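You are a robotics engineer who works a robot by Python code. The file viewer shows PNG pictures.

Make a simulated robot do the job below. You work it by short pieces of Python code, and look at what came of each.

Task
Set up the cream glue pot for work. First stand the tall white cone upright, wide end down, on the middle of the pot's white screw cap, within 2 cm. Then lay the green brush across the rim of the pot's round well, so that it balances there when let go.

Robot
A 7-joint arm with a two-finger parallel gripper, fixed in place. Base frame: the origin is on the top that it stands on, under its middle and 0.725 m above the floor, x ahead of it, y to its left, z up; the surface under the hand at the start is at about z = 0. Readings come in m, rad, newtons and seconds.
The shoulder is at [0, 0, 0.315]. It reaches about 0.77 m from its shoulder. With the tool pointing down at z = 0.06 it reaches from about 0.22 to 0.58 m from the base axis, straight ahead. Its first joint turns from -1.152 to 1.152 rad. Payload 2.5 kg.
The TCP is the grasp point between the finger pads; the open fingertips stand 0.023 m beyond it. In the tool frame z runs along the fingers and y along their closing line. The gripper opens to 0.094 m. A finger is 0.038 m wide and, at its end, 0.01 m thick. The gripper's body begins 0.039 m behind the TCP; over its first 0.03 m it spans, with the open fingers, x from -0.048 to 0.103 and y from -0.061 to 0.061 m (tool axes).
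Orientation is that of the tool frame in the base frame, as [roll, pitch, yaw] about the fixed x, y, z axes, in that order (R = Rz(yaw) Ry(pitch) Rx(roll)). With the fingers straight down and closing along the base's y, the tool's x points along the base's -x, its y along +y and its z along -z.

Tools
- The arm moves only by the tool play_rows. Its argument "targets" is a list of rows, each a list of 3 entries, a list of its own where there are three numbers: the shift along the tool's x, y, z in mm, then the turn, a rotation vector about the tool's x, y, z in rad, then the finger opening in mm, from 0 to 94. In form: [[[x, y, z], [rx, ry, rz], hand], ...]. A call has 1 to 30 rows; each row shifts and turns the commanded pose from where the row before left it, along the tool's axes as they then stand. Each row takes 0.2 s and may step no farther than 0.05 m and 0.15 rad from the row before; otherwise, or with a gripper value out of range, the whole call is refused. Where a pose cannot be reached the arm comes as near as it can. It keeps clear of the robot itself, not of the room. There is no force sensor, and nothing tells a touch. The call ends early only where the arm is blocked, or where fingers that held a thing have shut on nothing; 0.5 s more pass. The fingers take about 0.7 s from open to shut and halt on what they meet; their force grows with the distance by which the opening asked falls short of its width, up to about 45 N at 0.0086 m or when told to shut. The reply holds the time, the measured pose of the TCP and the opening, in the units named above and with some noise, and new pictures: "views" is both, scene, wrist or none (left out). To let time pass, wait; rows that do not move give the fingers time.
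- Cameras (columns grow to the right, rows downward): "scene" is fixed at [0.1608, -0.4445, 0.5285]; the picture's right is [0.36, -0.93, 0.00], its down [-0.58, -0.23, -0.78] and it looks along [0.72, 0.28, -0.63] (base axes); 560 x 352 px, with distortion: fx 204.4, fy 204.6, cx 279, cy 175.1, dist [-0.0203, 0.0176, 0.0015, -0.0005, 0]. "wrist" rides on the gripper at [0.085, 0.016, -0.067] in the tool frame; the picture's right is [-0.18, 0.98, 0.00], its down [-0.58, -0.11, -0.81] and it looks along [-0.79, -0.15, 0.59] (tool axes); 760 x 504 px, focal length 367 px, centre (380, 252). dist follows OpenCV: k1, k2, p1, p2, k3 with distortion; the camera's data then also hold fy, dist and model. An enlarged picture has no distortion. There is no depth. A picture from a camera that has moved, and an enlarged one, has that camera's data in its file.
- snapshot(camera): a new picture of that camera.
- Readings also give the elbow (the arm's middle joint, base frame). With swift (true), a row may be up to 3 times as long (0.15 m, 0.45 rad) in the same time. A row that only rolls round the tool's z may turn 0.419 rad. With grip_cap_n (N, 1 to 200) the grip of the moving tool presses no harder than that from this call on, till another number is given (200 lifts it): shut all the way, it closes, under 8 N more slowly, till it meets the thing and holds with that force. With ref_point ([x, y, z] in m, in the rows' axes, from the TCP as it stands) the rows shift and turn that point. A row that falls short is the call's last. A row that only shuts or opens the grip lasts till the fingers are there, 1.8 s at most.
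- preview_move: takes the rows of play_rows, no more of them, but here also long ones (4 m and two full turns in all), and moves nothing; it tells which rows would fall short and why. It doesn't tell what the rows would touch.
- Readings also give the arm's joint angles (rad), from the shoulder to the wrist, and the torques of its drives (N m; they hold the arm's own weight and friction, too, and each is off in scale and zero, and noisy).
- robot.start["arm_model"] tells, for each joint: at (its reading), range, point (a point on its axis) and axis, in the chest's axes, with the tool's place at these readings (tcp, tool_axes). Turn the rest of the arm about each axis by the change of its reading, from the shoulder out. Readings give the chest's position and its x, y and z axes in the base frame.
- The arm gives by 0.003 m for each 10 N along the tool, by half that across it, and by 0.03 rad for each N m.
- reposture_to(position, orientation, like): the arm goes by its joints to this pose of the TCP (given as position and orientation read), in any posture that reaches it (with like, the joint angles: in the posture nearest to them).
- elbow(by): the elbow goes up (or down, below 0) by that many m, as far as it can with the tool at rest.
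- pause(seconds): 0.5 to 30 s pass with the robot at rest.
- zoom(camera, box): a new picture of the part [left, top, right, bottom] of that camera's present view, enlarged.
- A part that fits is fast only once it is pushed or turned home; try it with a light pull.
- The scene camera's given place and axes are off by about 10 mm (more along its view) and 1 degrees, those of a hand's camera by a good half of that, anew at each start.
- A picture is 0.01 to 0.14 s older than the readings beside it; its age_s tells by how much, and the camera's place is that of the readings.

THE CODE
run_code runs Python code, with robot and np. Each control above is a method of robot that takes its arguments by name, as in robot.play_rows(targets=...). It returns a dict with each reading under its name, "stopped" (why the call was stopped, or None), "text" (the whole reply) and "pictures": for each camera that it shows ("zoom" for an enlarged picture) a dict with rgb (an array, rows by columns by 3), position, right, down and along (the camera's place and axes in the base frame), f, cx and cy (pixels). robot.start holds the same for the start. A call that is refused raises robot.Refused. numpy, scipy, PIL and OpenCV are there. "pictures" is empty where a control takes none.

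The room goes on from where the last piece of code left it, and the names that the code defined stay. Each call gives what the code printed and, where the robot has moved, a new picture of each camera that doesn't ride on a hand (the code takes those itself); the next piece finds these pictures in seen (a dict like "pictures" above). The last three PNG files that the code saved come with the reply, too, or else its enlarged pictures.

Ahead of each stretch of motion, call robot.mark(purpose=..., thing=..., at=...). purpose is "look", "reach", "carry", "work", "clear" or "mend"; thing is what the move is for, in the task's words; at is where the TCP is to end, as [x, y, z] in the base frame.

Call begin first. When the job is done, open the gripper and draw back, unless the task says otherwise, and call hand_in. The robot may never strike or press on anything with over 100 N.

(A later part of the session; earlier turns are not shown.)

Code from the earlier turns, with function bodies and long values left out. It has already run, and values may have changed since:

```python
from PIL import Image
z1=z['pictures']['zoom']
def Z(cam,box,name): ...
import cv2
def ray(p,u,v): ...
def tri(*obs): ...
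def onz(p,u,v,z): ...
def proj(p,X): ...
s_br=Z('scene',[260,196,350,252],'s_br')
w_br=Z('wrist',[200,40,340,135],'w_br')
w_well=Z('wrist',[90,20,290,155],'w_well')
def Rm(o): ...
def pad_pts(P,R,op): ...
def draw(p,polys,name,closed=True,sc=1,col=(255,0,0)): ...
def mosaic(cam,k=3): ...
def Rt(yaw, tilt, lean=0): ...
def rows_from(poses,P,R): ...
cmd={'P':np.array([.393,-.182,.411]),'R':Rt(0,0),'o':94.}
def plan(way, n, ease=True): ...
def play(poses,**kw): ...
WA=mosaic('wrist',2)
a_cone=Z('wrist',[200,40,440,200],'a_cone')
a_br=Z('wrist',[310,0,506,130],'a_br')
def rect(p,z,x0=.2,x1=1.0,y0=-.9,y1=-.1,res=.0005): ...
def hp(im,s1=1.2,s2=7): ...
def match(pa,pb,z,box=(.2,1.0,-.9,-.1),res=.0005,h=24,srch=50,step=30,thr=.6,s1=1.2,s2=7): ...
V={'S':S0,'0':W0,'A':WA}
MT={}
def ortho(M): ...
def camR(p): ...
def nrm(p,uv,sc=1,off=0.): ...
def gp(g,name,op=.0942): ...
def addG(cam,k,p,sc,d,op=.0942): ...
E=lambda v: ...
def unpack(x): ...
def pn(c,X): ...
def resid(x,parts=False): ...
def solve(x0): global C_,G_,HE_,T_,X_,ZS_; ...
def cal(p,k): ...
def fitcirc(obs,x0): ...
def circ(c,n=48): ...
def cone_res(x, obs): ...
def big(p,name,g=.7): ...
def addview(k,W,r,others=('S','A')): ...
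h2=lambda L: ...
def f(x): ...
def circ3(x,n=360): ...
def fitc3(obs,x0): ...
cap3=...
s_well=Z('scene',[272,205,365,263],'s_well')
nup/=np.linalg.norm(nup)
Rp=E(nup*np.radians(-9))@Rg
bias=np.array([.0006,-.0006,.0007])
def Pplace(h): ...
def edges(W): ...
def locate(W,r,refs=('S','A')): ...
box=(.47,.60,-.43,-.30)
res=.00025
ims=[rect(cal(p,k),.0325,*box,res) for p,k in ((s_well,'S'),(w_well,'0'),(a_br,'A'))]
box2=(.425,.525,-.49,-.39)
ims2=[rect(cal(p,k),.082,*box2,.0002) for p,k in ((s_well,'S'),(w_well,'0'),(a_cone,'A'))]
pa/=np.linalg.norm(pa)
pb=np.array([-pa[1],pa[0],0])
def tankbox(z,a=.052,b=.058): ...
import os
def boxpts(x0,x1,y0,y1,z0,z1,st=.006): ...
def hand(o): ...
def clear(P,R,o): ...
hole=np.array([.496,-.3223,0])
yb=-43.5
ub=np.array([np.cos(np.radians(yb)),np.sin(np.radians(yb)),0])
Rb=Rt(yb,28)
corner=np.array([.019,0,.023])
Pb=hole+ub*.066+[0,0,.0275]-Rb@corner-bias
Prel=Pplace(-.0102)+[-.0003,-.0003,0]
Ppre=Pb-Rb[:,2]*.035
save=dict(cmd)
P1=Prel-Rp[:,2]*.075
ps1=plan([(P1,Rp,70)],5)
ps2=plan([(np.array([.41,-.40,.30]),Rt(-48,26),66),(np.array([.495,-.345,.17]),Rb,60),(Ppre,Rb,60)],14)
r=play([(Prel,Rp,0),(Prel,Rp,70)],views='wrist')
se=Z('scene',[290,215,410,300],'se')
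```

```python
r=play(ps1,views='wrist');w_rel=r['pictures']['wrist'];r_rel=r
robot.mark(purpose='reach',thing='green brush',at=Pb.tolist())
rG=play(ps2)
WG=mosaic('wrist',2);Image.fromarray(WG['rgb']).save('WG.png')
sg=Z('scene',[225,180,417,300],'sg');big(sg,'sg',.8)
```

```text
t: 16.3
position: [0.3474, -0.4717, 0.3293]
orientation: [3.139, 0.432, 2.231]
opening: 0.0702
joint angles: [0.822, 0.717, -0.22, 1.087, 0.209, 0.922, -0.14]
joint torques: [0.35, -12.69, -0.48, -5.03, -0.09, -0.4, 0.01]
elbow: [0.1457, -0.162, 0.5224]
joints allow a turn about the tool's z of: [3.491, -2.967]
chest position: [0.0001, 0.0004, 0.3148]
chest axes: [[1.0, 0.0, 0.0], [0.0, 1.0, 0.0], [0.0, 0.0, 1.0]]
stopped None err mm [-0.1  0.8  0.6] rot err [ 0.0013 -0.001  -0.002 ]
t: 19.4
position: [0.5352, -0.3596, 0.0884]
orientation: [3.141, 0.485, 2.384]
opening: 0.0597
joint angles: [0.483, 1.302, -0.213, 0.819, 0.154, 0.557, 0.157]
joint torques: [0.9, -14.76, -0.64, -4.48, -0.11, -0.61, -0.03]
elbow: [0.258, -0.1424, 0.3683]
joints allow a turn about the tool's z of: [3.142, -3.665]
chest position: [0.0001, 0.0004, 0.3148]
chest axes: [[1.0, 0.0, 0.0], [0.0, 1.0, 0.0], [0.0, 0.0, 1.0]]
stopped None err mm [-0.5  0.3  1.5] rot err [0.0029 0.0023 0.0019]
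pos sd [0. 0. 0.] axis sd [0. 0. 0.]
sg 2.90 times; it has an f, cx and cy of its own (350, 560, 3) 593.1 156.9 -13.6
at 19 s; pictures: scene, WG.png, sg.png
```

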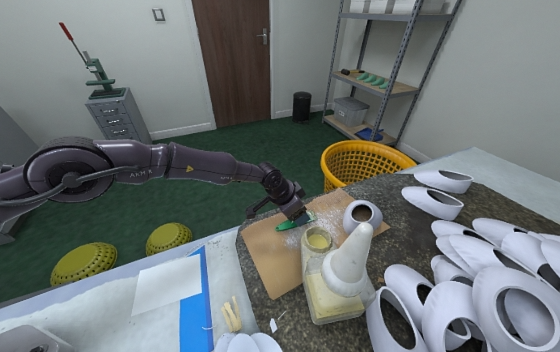

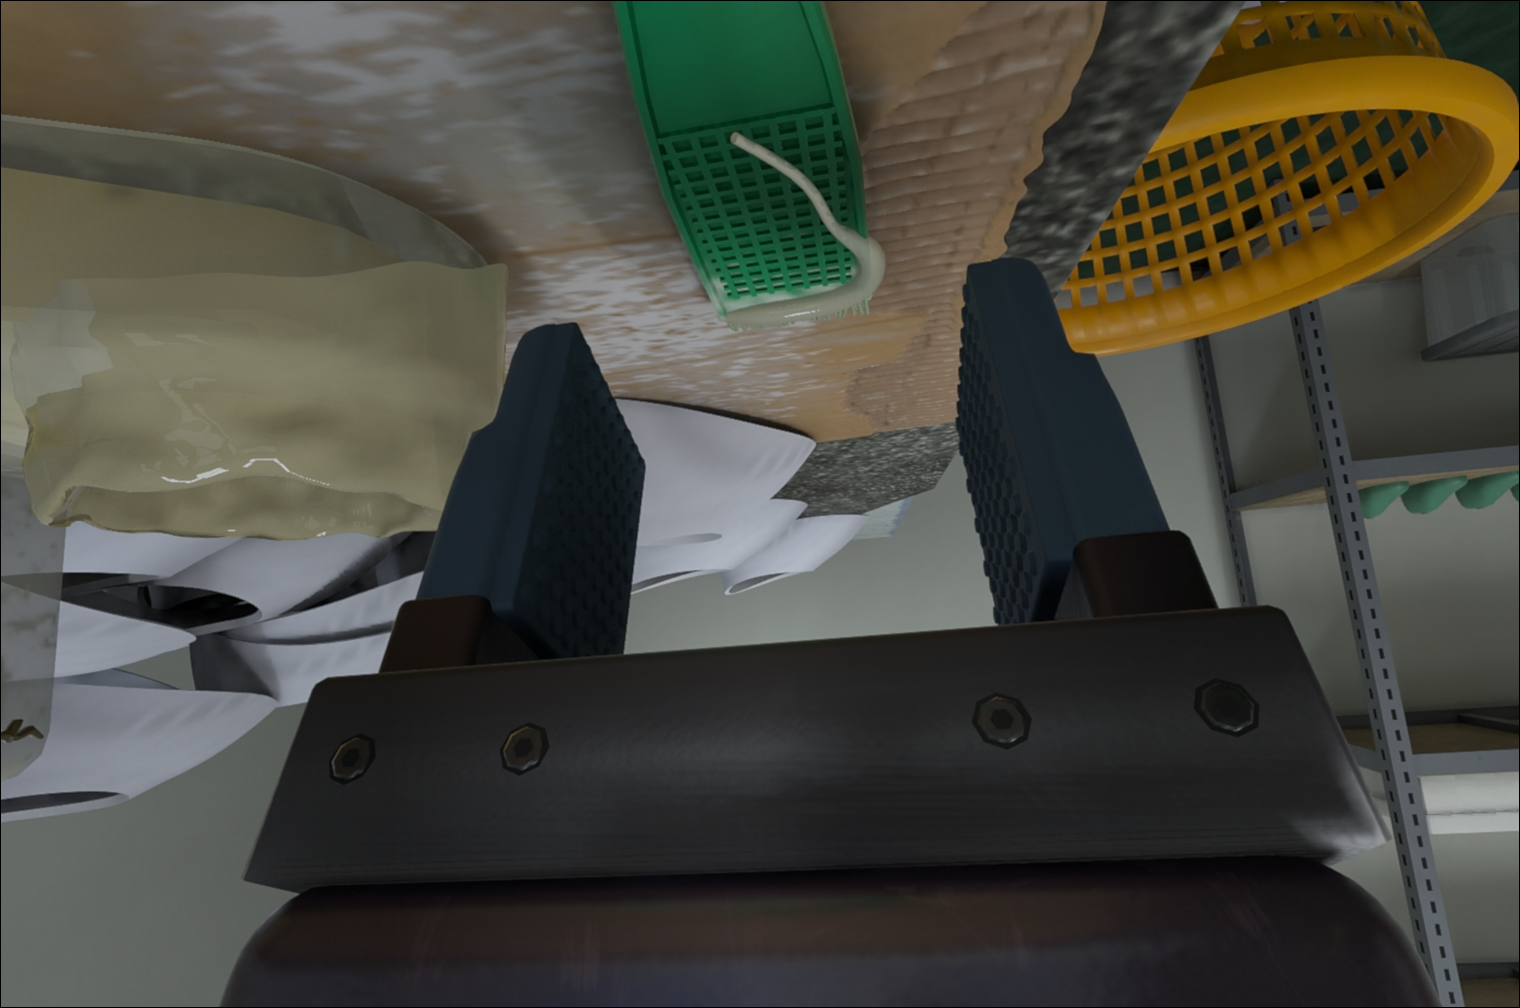

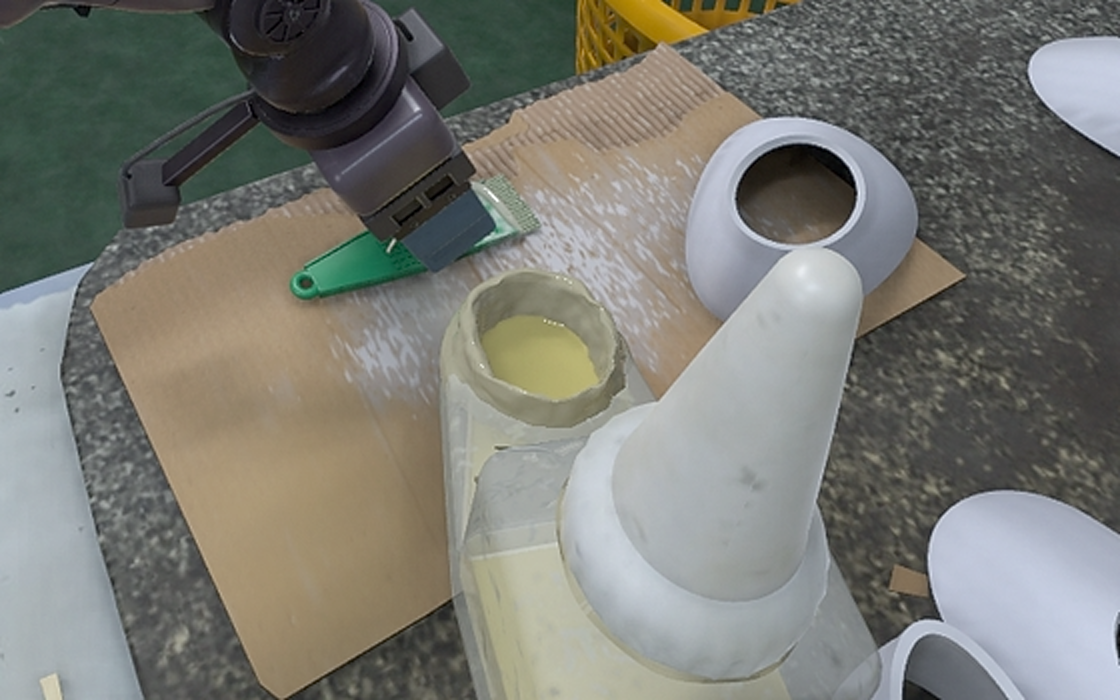

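```python
addview('G',WG,rG,others=('S','A','0'))
print('string',tri((cal(s_br,'S'),198,168),(cal(w_br,'0'),373,244),(cal(a_br,'A'),394,237),(cal(WG,'G'),737,139)))
# local height of the cardboard by free triangulation
for a in ('S','A'):
    m=MT[a,'G'];Q=np.array([tri((cal(V[a],a),*k[:2]),(cal(WG,'G'),*k[2:4]))[0] for k in m])
    near=np.linalg.norm(Q[:,:2]-[.545,-.37],axis=1)<.07;print(a,near.sum(),np.percentile(Q[near,2],[10,25,50,75,90]))
P,R=T_['G']
bx=(.47,.61,-.43,-.30)
ims=[rect(cal(p,k),.033,*bx,.00025) for p,k in ((s_well,'S'),(WG,'G'),(a_br,'A'))]
Image.fromarray(np.hstack(ims)).save('a.png')
rim3=np.array([.4762,-.4402,.082,.031,-.022,-.013])
draw(cal(WG,'G'),[circ3(rim3)]+pad_pts(Pb+bias,Rb,.06),'b')
```

```text
S G 75 [-0.0011  0.0031]
A G 132 [-0.001  0.002]
0 G 46 [ 0.0013 -0.0021]
scene [-0.0008 -0.0031 -0.0031 -0.0148  0.0027 -0.0116] [0.0004 0.0004 0.0006 0.0004 0.0003 0.0012]
he [ 0.0049 -0.0038 -0.0026  0.0016 -0.0034 -0.0079] [0.0002 0.0001 0.0005 0.0005 0.0004 0.0011]
g [ 0.0262  0.0393  0.0216 -0.0478  0.0256  0.047  -0.039  -0.0581  0.0101  0.0623 -0.0323  0.0188  0.0227]
z [ 0.0246  0.0272 -0.7244] [0.0006 0.0006 0.0017]
[[ 0.0006 -0.0003  0.0009 -0.0007  0.0007 -0.    ]
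 [-0.0005 -0.0007 -0.0001  0.0007 -0.0019  0.0002]
 [-0.0012  0.      0.0003 -0.0001  0.0007  0.0012]
 [-0.001   0.0006 -0.0005 -0.0005 -0.      0.001 ]
 [ 0.0005  0.0004  0.001   0.0001  0.0005  0.0003]
 [ 0.0005 -0.0005 -0.0003  0.0004  0.0006 -0.0018]]
{'prior': (0.53, 0.32), 'pose': (0.77, 0.53), 'grip': (0.47, 0.22), 'TS0': (0.41, 0.13), 'TSA': (0.32, 0.07), 'T0A': (0.7, 0.08), 'TSB': (0.4, 0.14), 'TAB': (0.45, 0.17), 'TSC': (0.2, 0.04), 'TAC': (0.51, 0.06), 'TSD': (0.18, 0.05), 'TAD': (0.42, 0.07), 'TCD': (0.18, 0.04), 'TSG': (0.42, 0.16), 'TAG': (0.45, 0.19), 'T0G': (0.62, 0.35), 'FS0': (0.33, 0.11), 'FSA': (0.35, 0.12), 'F0A': (0.69, 0.11)}
0 true-cmd mm [ 0.4 -0.4  0.4]
A true-cmd mm [ 0.4 -0.9  0.7]
B true-cmd mm [0.4 0.1 0.5]
C true-cmd mm [ 0.3 -0.7  0.8]
D true-cmd mm [ 0.2 -0.3  1.3]
G true-cmd mm [ 0.1 -0.1  1.1]
string (array([ 0.5285, -0.3556,  0.0342]), [0.0001, 0.0001, 0.0, 0.0])
S 2 [0.027  0.027  0.0271 0.0272 0.0272]
A 16 [0.0258 0.0269 0.0271 0.0273 0.0273]
at 19 s; pictures: a.png, b.png
```

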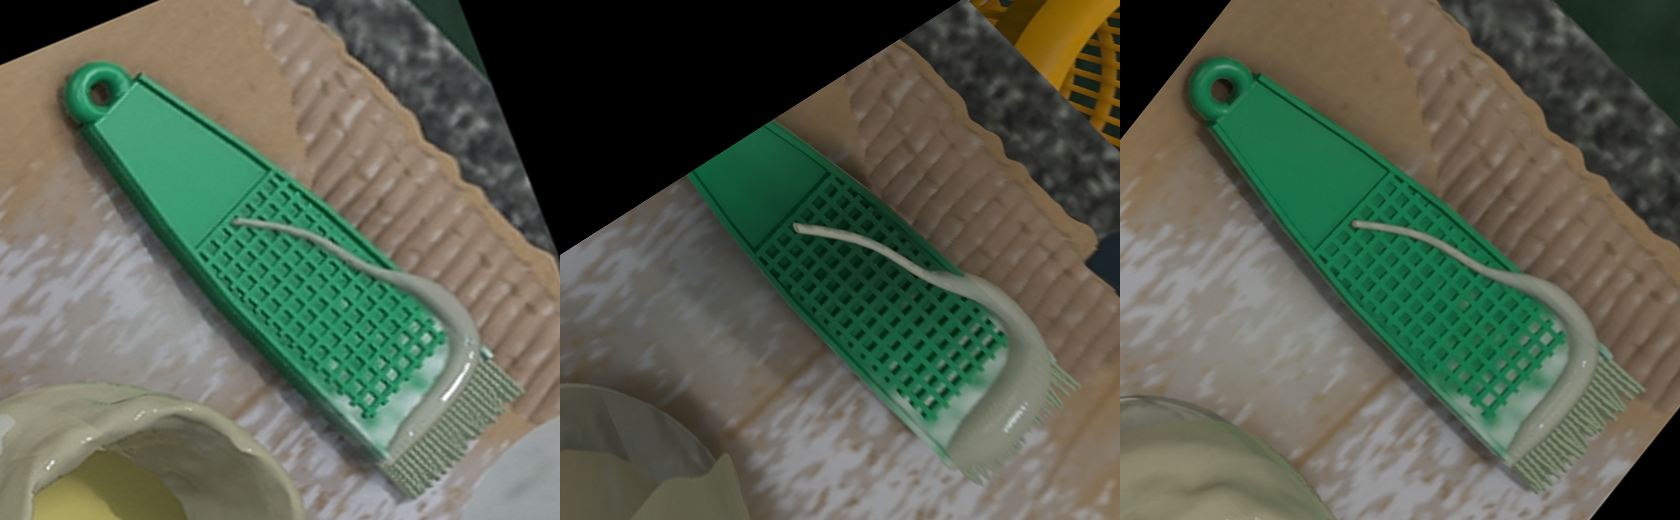

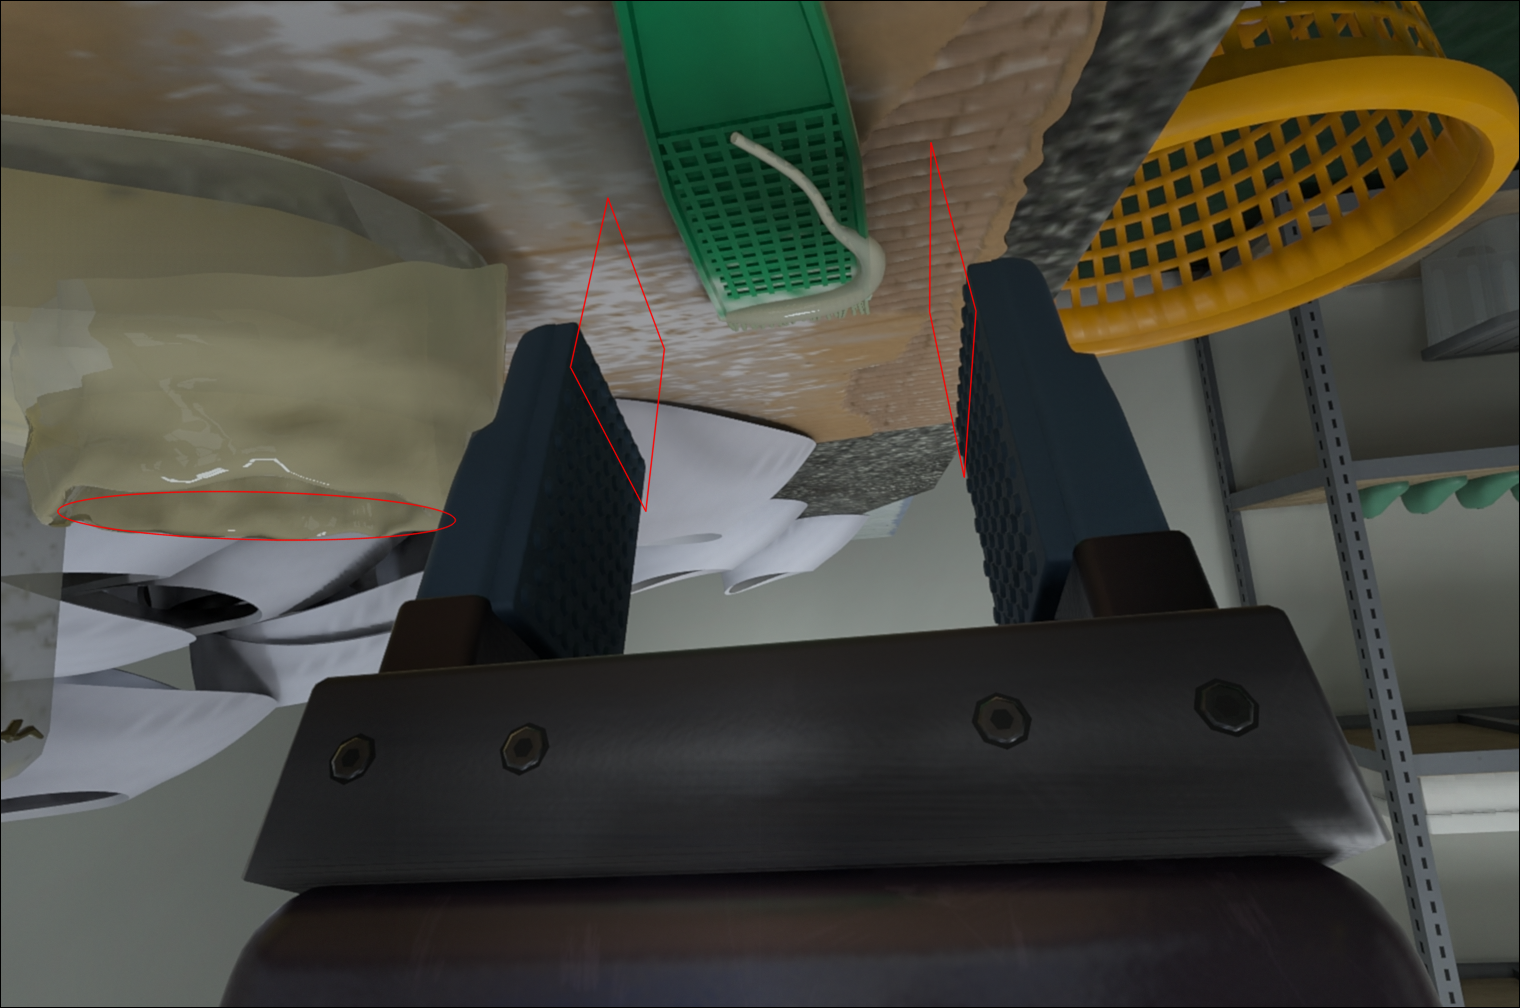

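```python
bias=np.array([.0003,-.0003,.0009])
Pb=np.array([.4957,-.3222,0])+ub*.065+[0,0,.0275]-Rb@corner-bias;print(Pb)
robot.mark(purpose='reach',thing='green brush',at=Pb.tolist())
rH=play(plan([(Pb,Rb,54)],5))
WH=mosaic('wrist',2)
P,R=locate(WH,rH,('A','G'));print('corners',P+R@(corner+[0,.027,0]),P+R@(corner-[0,.027,0]))
Image.fromarray(((WH['rgb']/255.)**.7*255).astype(np.uint8)).save('WH.png')
```

```text
[ 0.5469 -0.3708  0.0558]
t: 20.8
position: [0.5459, -0.3717, 0.0567]
orientation: [3.141, 0.483, 2.384]
opening: 0.0535
joint angles: [0.515, 1.48, -0.22, 0.555, 0.152, 0.641, 0.176]
joint torques: [1.15, -14.67, -0.15, -4.77, -0.11, -0.54, -0.08]
elbow: [0.2607, -0.1527, 0.3148]
joints allow a turn about the tool's z of: [2.967, -3.491]
chest position: [0.0001, 0.0004, 0.3148]
chest axes: [[1.0, 0.0, 0.0], [0.0, 1.0, 0.0], [0.0, 0.0, 1.0]]
stopped None err mm [-1.  -0.9  0.9] rot err [0.0043 0.0038 0.0019]
pos sd [0.     0.     0.0001] axis sd [0.     0.0001 0.0003]
located 72 [ 0.5471 -0.3722  0.0567] minus cmd mm [ 0.2 -1.4  0.9] med 0.51
corners [ 0.5613 -0.3483  0.0276] [ 0.5242 -0.3875  0.0275]
at 24 s; pictures: scene, WH.png
```

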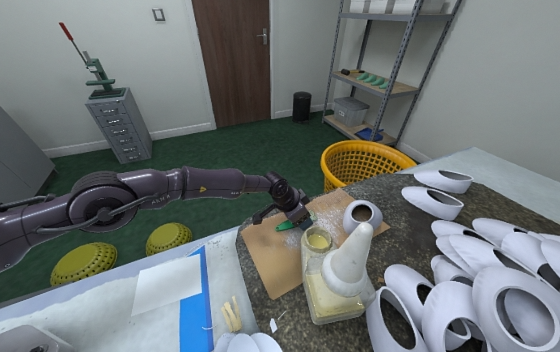

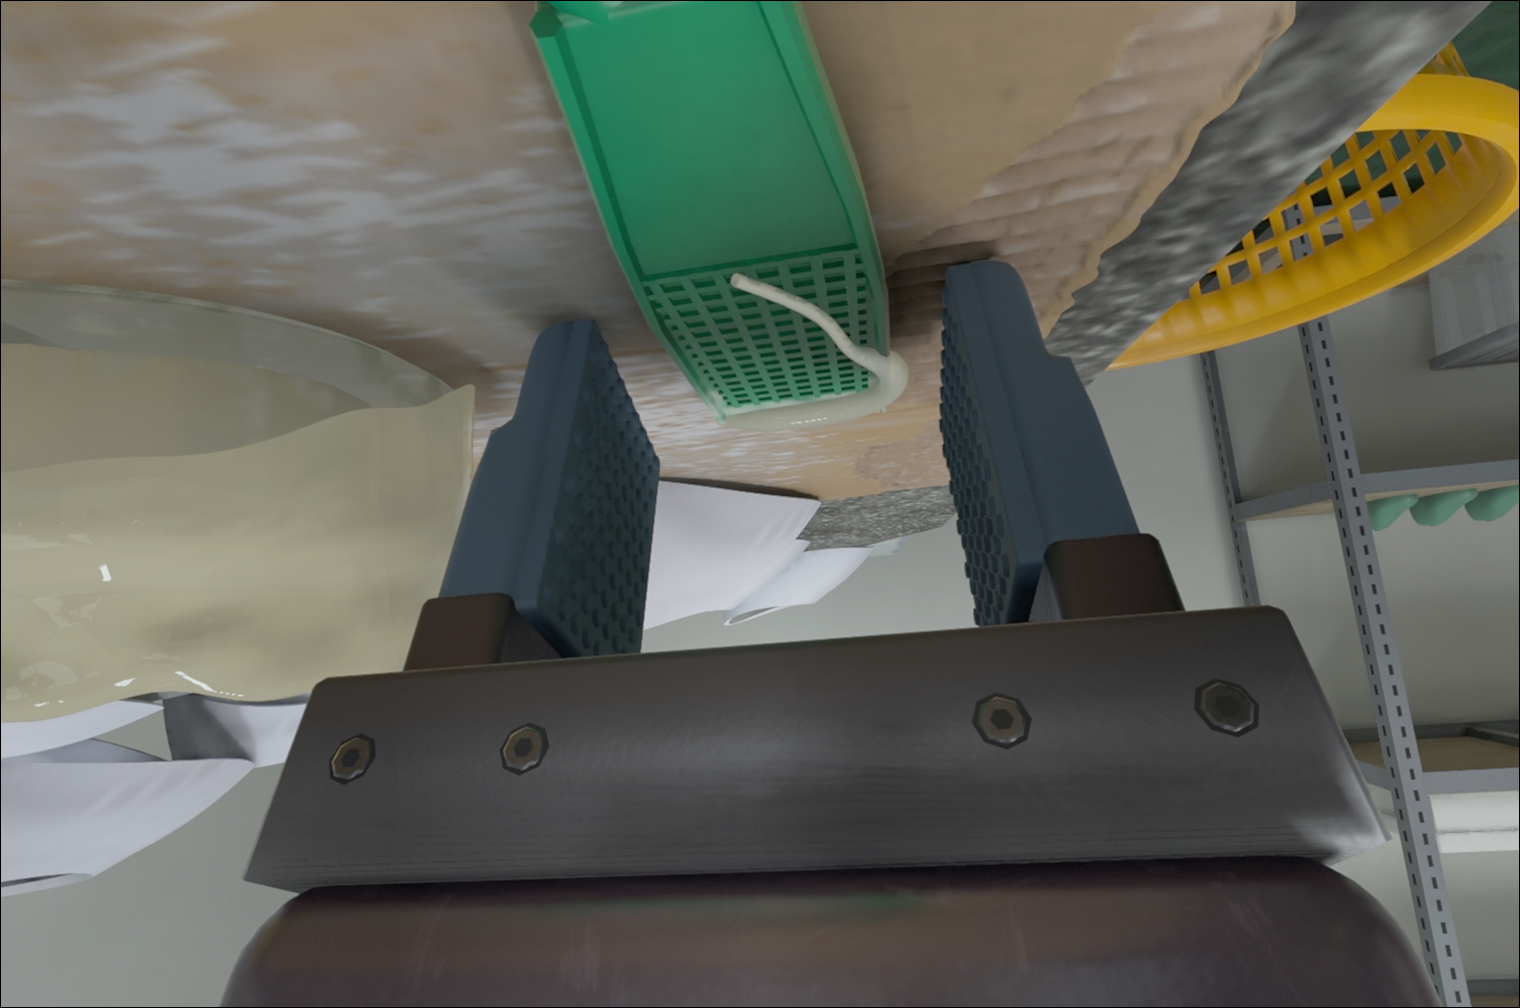

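```python
PH,RH=P,R
r=play([(cmd['P'],cmd['R'],0)],grip_cap_n=15,views='wrist')
wI=r['pictures']['wrist'];big(wI,'a')
sg=Z('scene',[225,180,417,300],'sg');big(sg,'sg',.8)
```

```text
t: 26.6
position: [0.546, -0.3717, 0.0567]
orientation: [-3.141, 0.485, 2.384]
opening: 0.0349
joint angles: [0.515, 1.48, -0.22, 0.555, 0.152, 0.641, 0.176]
joint torques: [0.72, -14.9, -0.31, -4.64, -0.13, -0.49, -0.05]
elbow: [0.2607, -0.1527, 0.3148]
joints allow a turn about the tool's z of: [2.967, -3.491]
chest position: [0.0001, 0.0004, 0.3148]
chest axes: [[1.0, 0.0, 0.0], [0.0, 1.0, 0.0], [0.0, 0.0, 1.0]]
stopped None err mm [-0.9 -0.9  0.9] rot err [0.0022 0.003  0.0013]
sg 2.90 times; it has an f, cx and cy of its own (350, 560, 3) 593.1 156.9 -13.6
at 27 s; pictures: scene, a.png, sg.png
```

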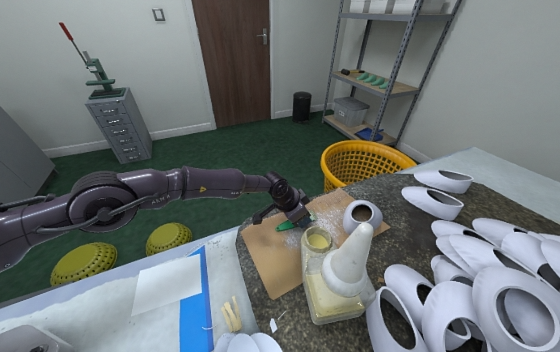

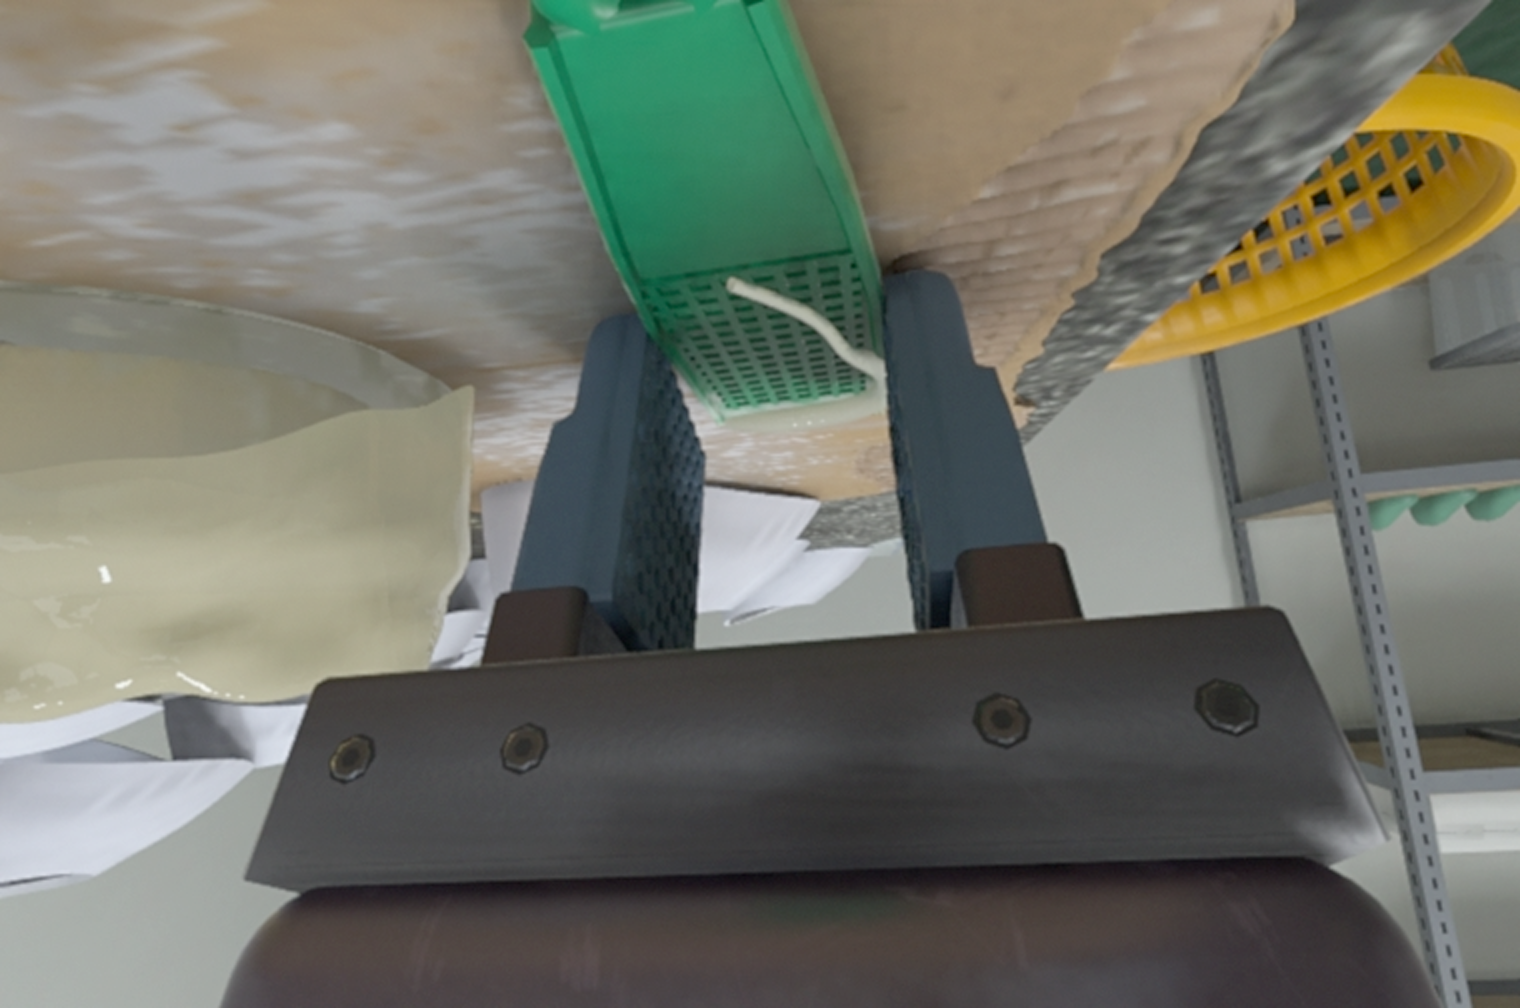

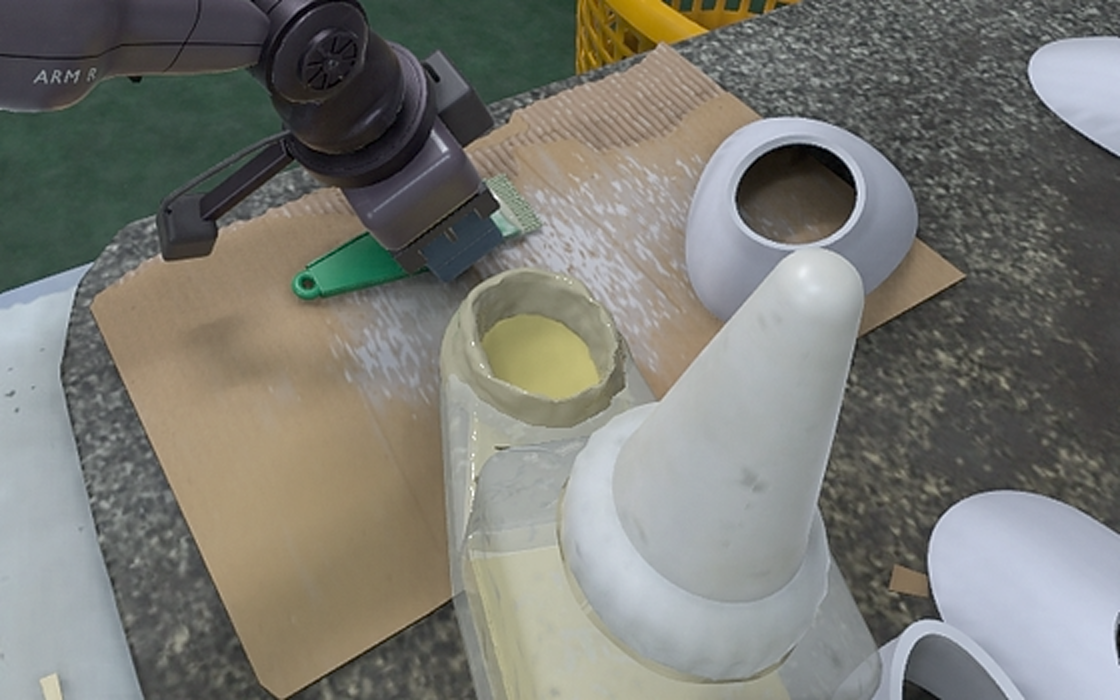

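```python
WI=mosaic('wrist',2)
midT=RH.T@(np.array([.4957,-.3222,0])+ub*.0665+[0,0,.0274]-PH);midT[1]=0;print(midT)
rimc=np.array([.4762,-.4402,.0815])
Rlean=E(np.cross([0,0,1],nup))
for yw in (-43.5,-48,-52,-58):
    Rw=Rlean@Rt(yw,28);Pw=rimc-Rw@midT-bias
    print(yw,Pw,clear(Pw,Rw,48))
Rw=Rlean@Rt(-50,28)
def Pwell(h): return rimc+nup*h-Rw@midT-bias
robot.mark(purpose='carry',thing='green brush',at=Pwell(0).tolist())
rJ=play(plan([(Pb+[-.001,0,.03],Rb,0),(Pb+[-.008,-.006,.078],Rb,0)],7))
WJ=mosaic('wrist',2);Image.fromarray(((WJ['rgb']/255.)**.7*255).astype(np.uint8)).save('WJ.png')
sg=Z('scene',[225,180,417,300],'sg');big(sg,'sg',.8)
```

```text
pos sd [0. 0. 0.] axis sd [0. 0. 0.]
[0.0183 0.     0.0235]
-43.5 [ 0.4789 -0.4438  0.11  ] {'cone': 32, 'cap': 18, 'well': 0, 'tank': 4, 'table': 53}
-48 [ 0.4786 -0.4441  0.11  ] {'cone': 34, 'cap': 20, 'well': 0, 'tank': 6, 'table': 53}
-52 [ 0.4784 -0.4443  0.11  ] {'cone': 35, 'cap': 21, 'well': 0, 'tank': 8, 'table': 53}
-58 [ 0.4779 -0.4446  0.11  ] {'cone': 36, 'cap': 22, 'well': 0, 'tank': 13, 'table': 53}
t: 28.3
position: [0.539, -0.377, 0.1344]
orientation: [-3.141, 0.485, 2.384]
opening: 0.026
joint angles: [0.517, 1.265, -0.208, 0.726, 0.148, 0.684, 0.133]
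joint torques: [0.13, -15.48, -0.46, -4.84, -0.11, -0.6, 0.02]
elbow: [0.2536, -0.1475, 0.3787]
joints allow a turn about the tool's z of: [3.142, -3.491]
chest position: [0.0001, 0.0004, 0.3148]
chest axes: [[1.0, 0.0, 0.0], [0.0, 1.0, 0.0], [0.0, 0.0, 1.0]]
stopped in row 7: the held thing left the tool; the commanded pose is now the measured one
stopped stopped in row 7: the held thing left the tool; the commanded pose is now the measured one err mm [ 0.1 -0.2  0.6] rot err [0.0022 0.003  0.0013]
pos sd [0. 0. 0.] axis sd [0. 0. 0.]
sg 2.90 times; it has an f, cx and cy of its own (350, 560, 3) 593.1 156.9 -13.6
at 30 s; pictures: scene, WJ.png, sg.png
```

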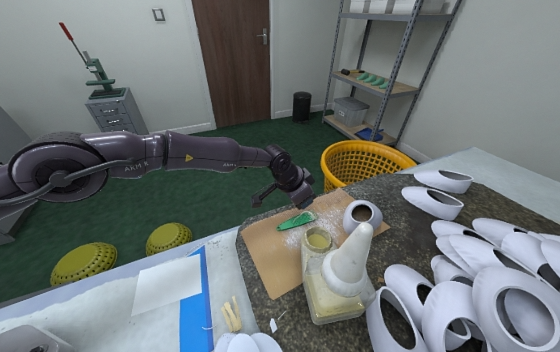

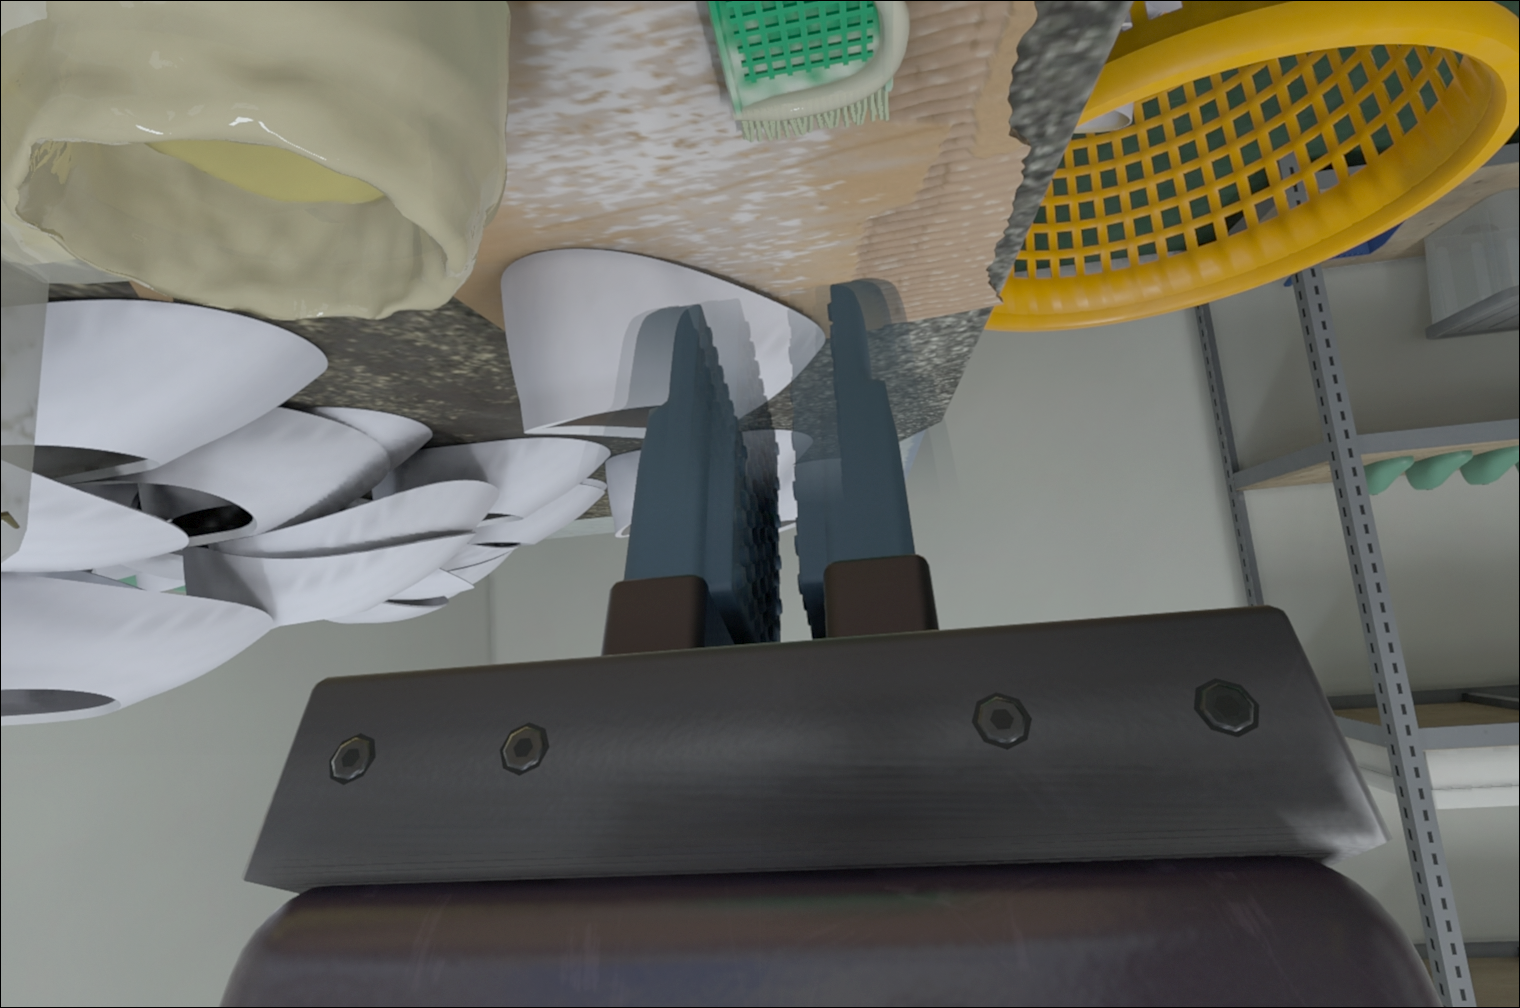

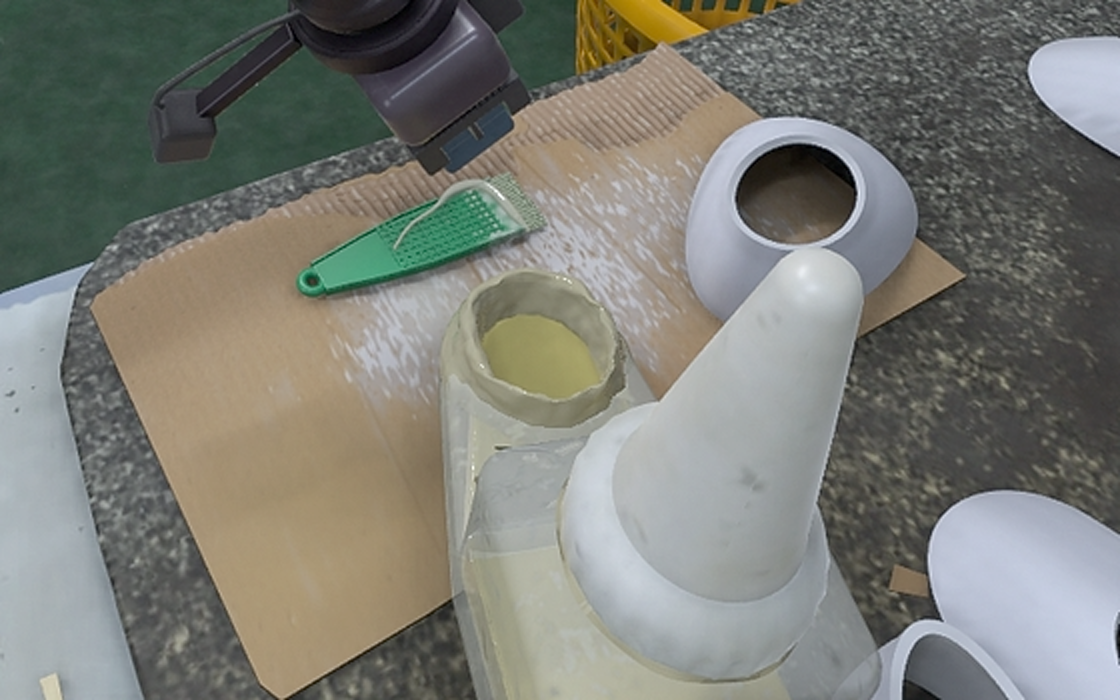

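```python
def crop(W,b,k,name,g=.7):
    Image.fromarray(((W['rgb']/255.)**g*255).astype(np.uint8)).crop(b).resize(((b[2]-b[0])*k,(b[3]-b[1])*k),Image.BICUBIC).save(name+'.png')
crop(WI,(520,180,1020,500),3,'a');crop(WH,(520,180,1020,500),3,'b')
s_b2=Z('scene',[252,192,345,250],'s_b2')
Image.fromarray(cv2.resize(s_b2['rgb'][60:290,110:430],None,fx=4,fy=4,interpolation=cv2.INTER_CUBIC)).save('s_b2.png')
```

```text
s_b2 6.00 times; it has an f, cx and cy of its own (350, 560, 3) 1227.0 162.3 -101.0
at 30 s; pictures: a.png, b.png, s_b2.png
```

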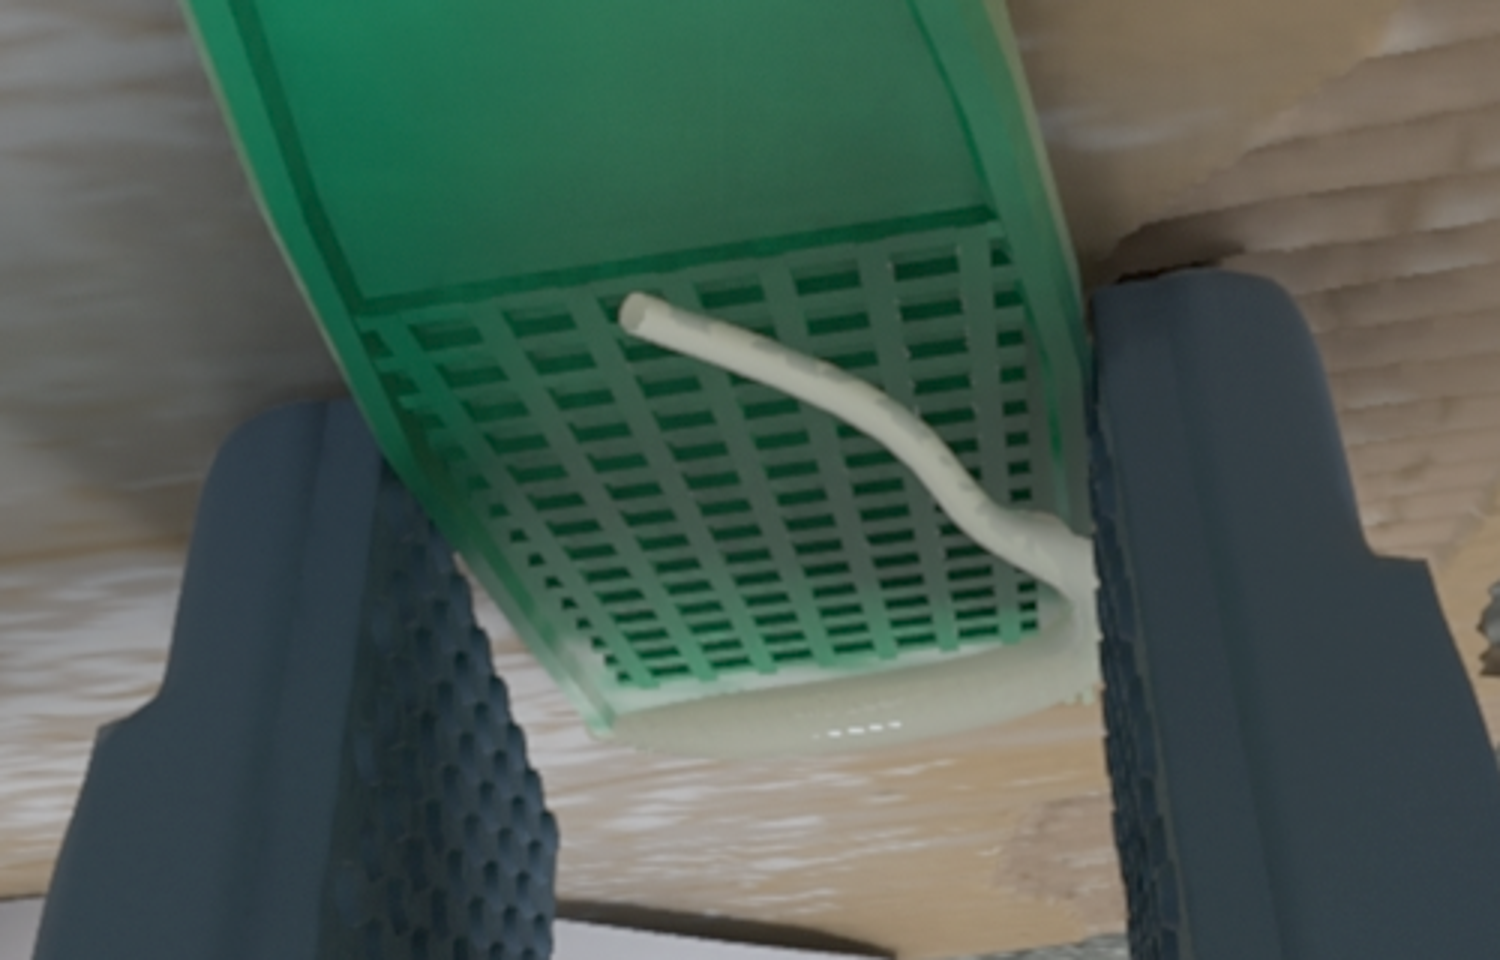

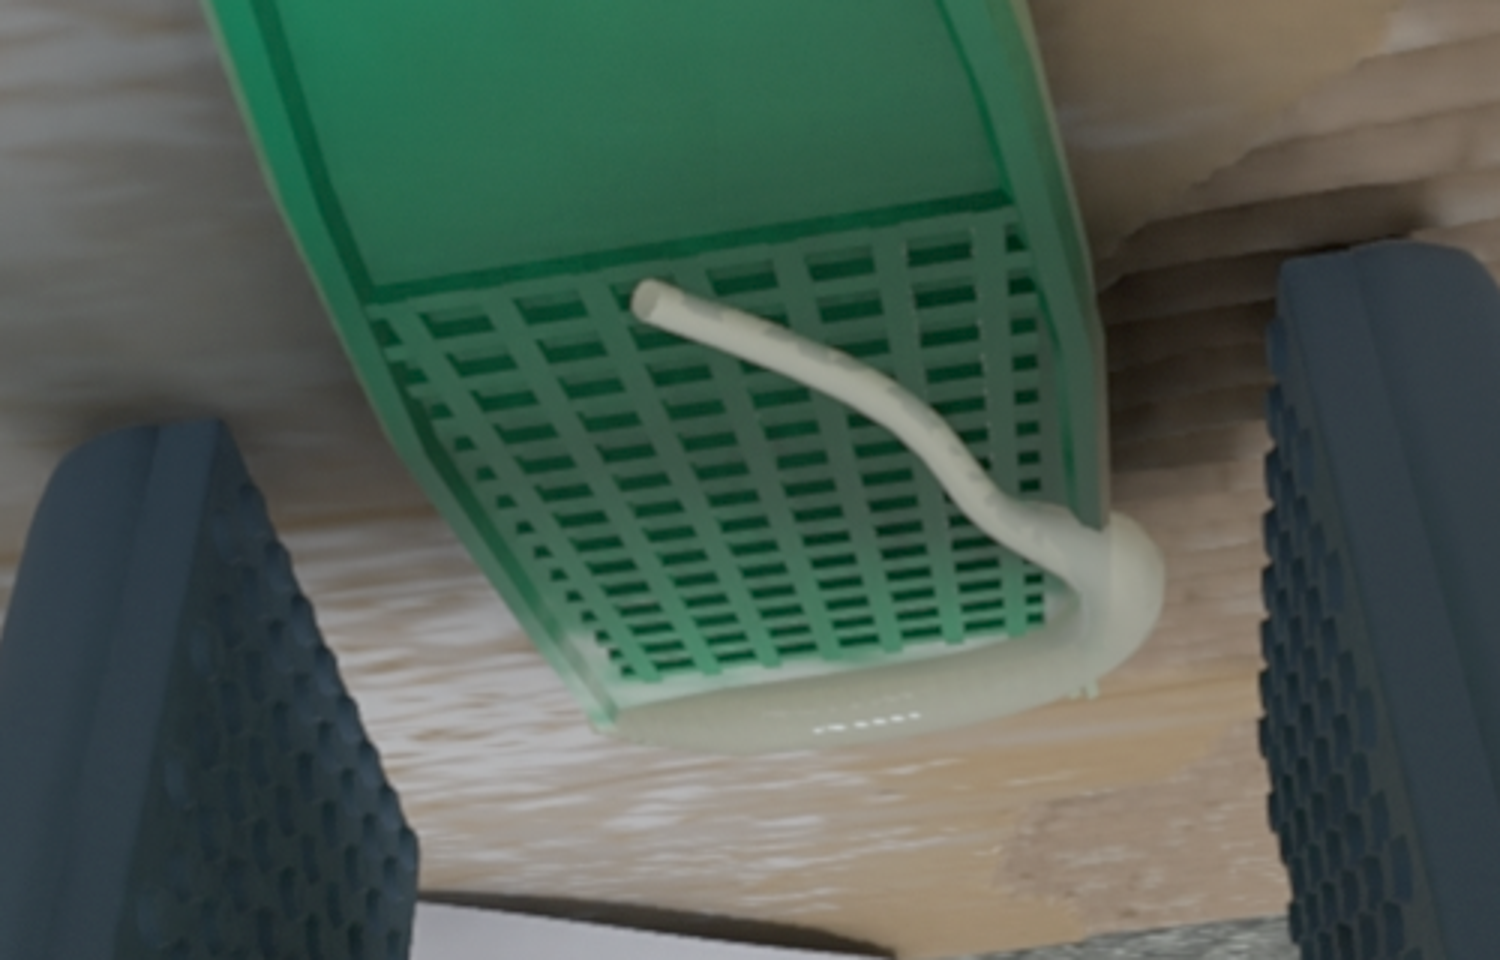

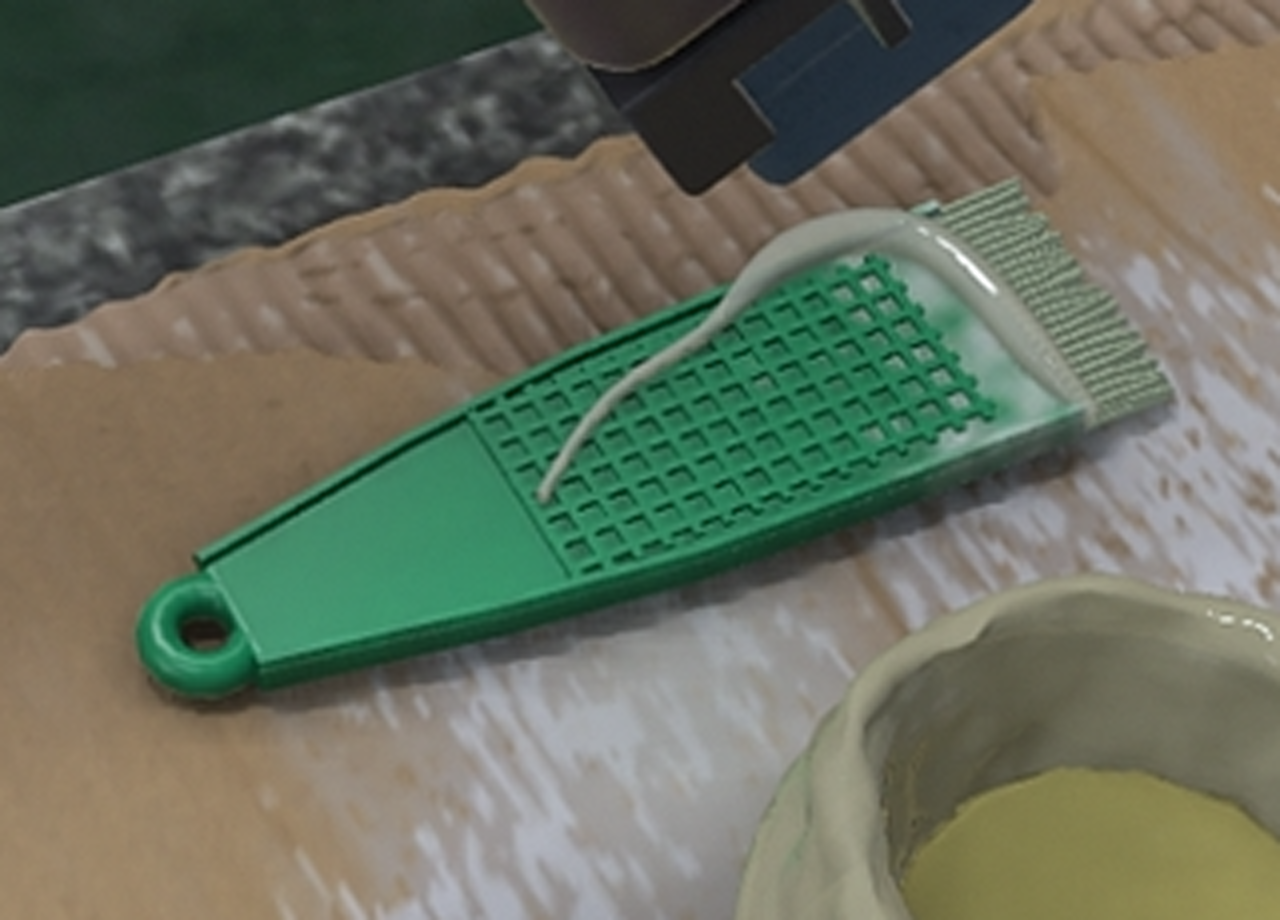

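```python
C_['H']=(PH+RH@HE_[0],RH@HE_[1])
vb=np.array([-ub[1],ub[0],0]);h0=np.array([.4957,-.3222,0])
def sv(X): return np.round([(X-h0)@ub*1000,(X-h0)@vb*1000,X[2]*1000],1)
c3=lambda u,v:(520+(u+.5)/3,180+(v+.5)/3)
for nm,pts in (('left',[(200,5),(300,255),(350,360),(395,445),(450,530),(520,630),(593,722)]),('right',[(1022,5),(1068,180),(1090,260),(1103,325),(1107,420),(1109,515)])):
    print(nm,[tuple(sv(onz(cal(WH,'H'),*c3(*q),.0328))[:2]) for q in pts])
print('string end',sv(tri((cal(WH,'H'),*c3(647,303)),(cal(WG,'G'),737,139),(cal(a_br,'A'),394,237))[0]))
def rect2(p,z,o,u,res=.000125):
    v=np.array([-u[1],u[0],0]);S_,Y_=np.meshgrid(np.arange(-.015,.14,res),np.arange(.028,-.028,-res))
    Q=o+S_.reshape(-1,1)*u+Y_.reshape(-1,1)*v+[0,0,z];uv=proj(p,Q).astype(np.float32)-.5
    im=cv2.remap(p['rgb'],uv[:,0].reshape(S_.shape),uv[:,1].reshape(S_.shape),cv2.INTER_CUBIC);im=((im/255.)**.75*255).astype(np.uint8)
    for s_ in range(0,131,10):
        x=int((s_/1000+.015)/res);cv2.line(im,(x,0),(x,14),(255,0,0),1);cv2.putText(im,str(s_),(x+2,26),0,.45,(255,0,0),1)
    for y_ in (-.0175,0,.0175): im[int(round((.028-y_)/res)),::6]=(255,0,0)
    return im
hn=onz(cal(s_b2,'S'),110+203/4,60+628/4,.0325);sn=onz(cal(s_b2,'S'),110+545/4,60+495/4,.0342);print(hn,sn,sv(hn),sv(sn))
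Image.fromarray(np.vstack([rect2(cal(WG,'G'),.033,h0,ub),rect2(cal(s_well,'S'),.033,h0,ub),rect2(cal(s_b2,'S'),.033,h0,ub)])).save('a.png')
m=match(cal(WG,'G'),cal(WH,'H'),.0272,box=(.46,.64,-.45,-.28),res=.00015,srch=16,step=24)
Q=np.array([sv(tri((cal(WG,'G'),*k[:2]),(cal(WH,'H'),*k[2:4]))[0]) for k in m])
for nm,sel in (('-y',(Q[:,1]<-21)&(Q[:,1]>-50)),('+y',(Q[:,1]>21)&(Q[:,1]<45))): print(nm,sel.sum(),np.percentile(Q[sel&(Q[:,0]<100),2],[10,50,90]))
w=robot.snapshot(camera='wrist');print(w['text']);Image.fromarray(w['pictures']['wrist']['rgb']).save('b.png')
```

```text
left [(np.float64(23.4), np.float64(-12.5)), (np.float64(40.6), np.float64(-15.2)), (np.float64(50.6), np.float64(-16.5)), (np.float64(60.7), np.float64(-17.5)), (np.float64(73.2), np.float64(-18.2)), (np.float64(92.2), np.float64(-19.0)), (np.float64(115.9), np.float64(-19.3))]
right [(np.float64(31.4), np.float64(14.2)), (np.float64(44.4), np.float64(15.8)), (np.float64(51.8), np.float64(16.8)), (np.float64(58.7), np.float64(17.4)), (np.float64(70.6), np.float64(17.8)), (np.float64(85.4), np.float64(18.1))]
string end [46.6 -1.8 34.3]
[ 0.4986 -0.3254  0.0325] [ 0.5311 -0.3581  0.0342] [ 4.3 -0.3 32.5] [50.4 -1.7 34.2]
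-y 76 [26.6  27.   27.54]
+y 35 [26.2 26.5 26.7]
taken
at 30 s; pictures: a.png, b.png
```

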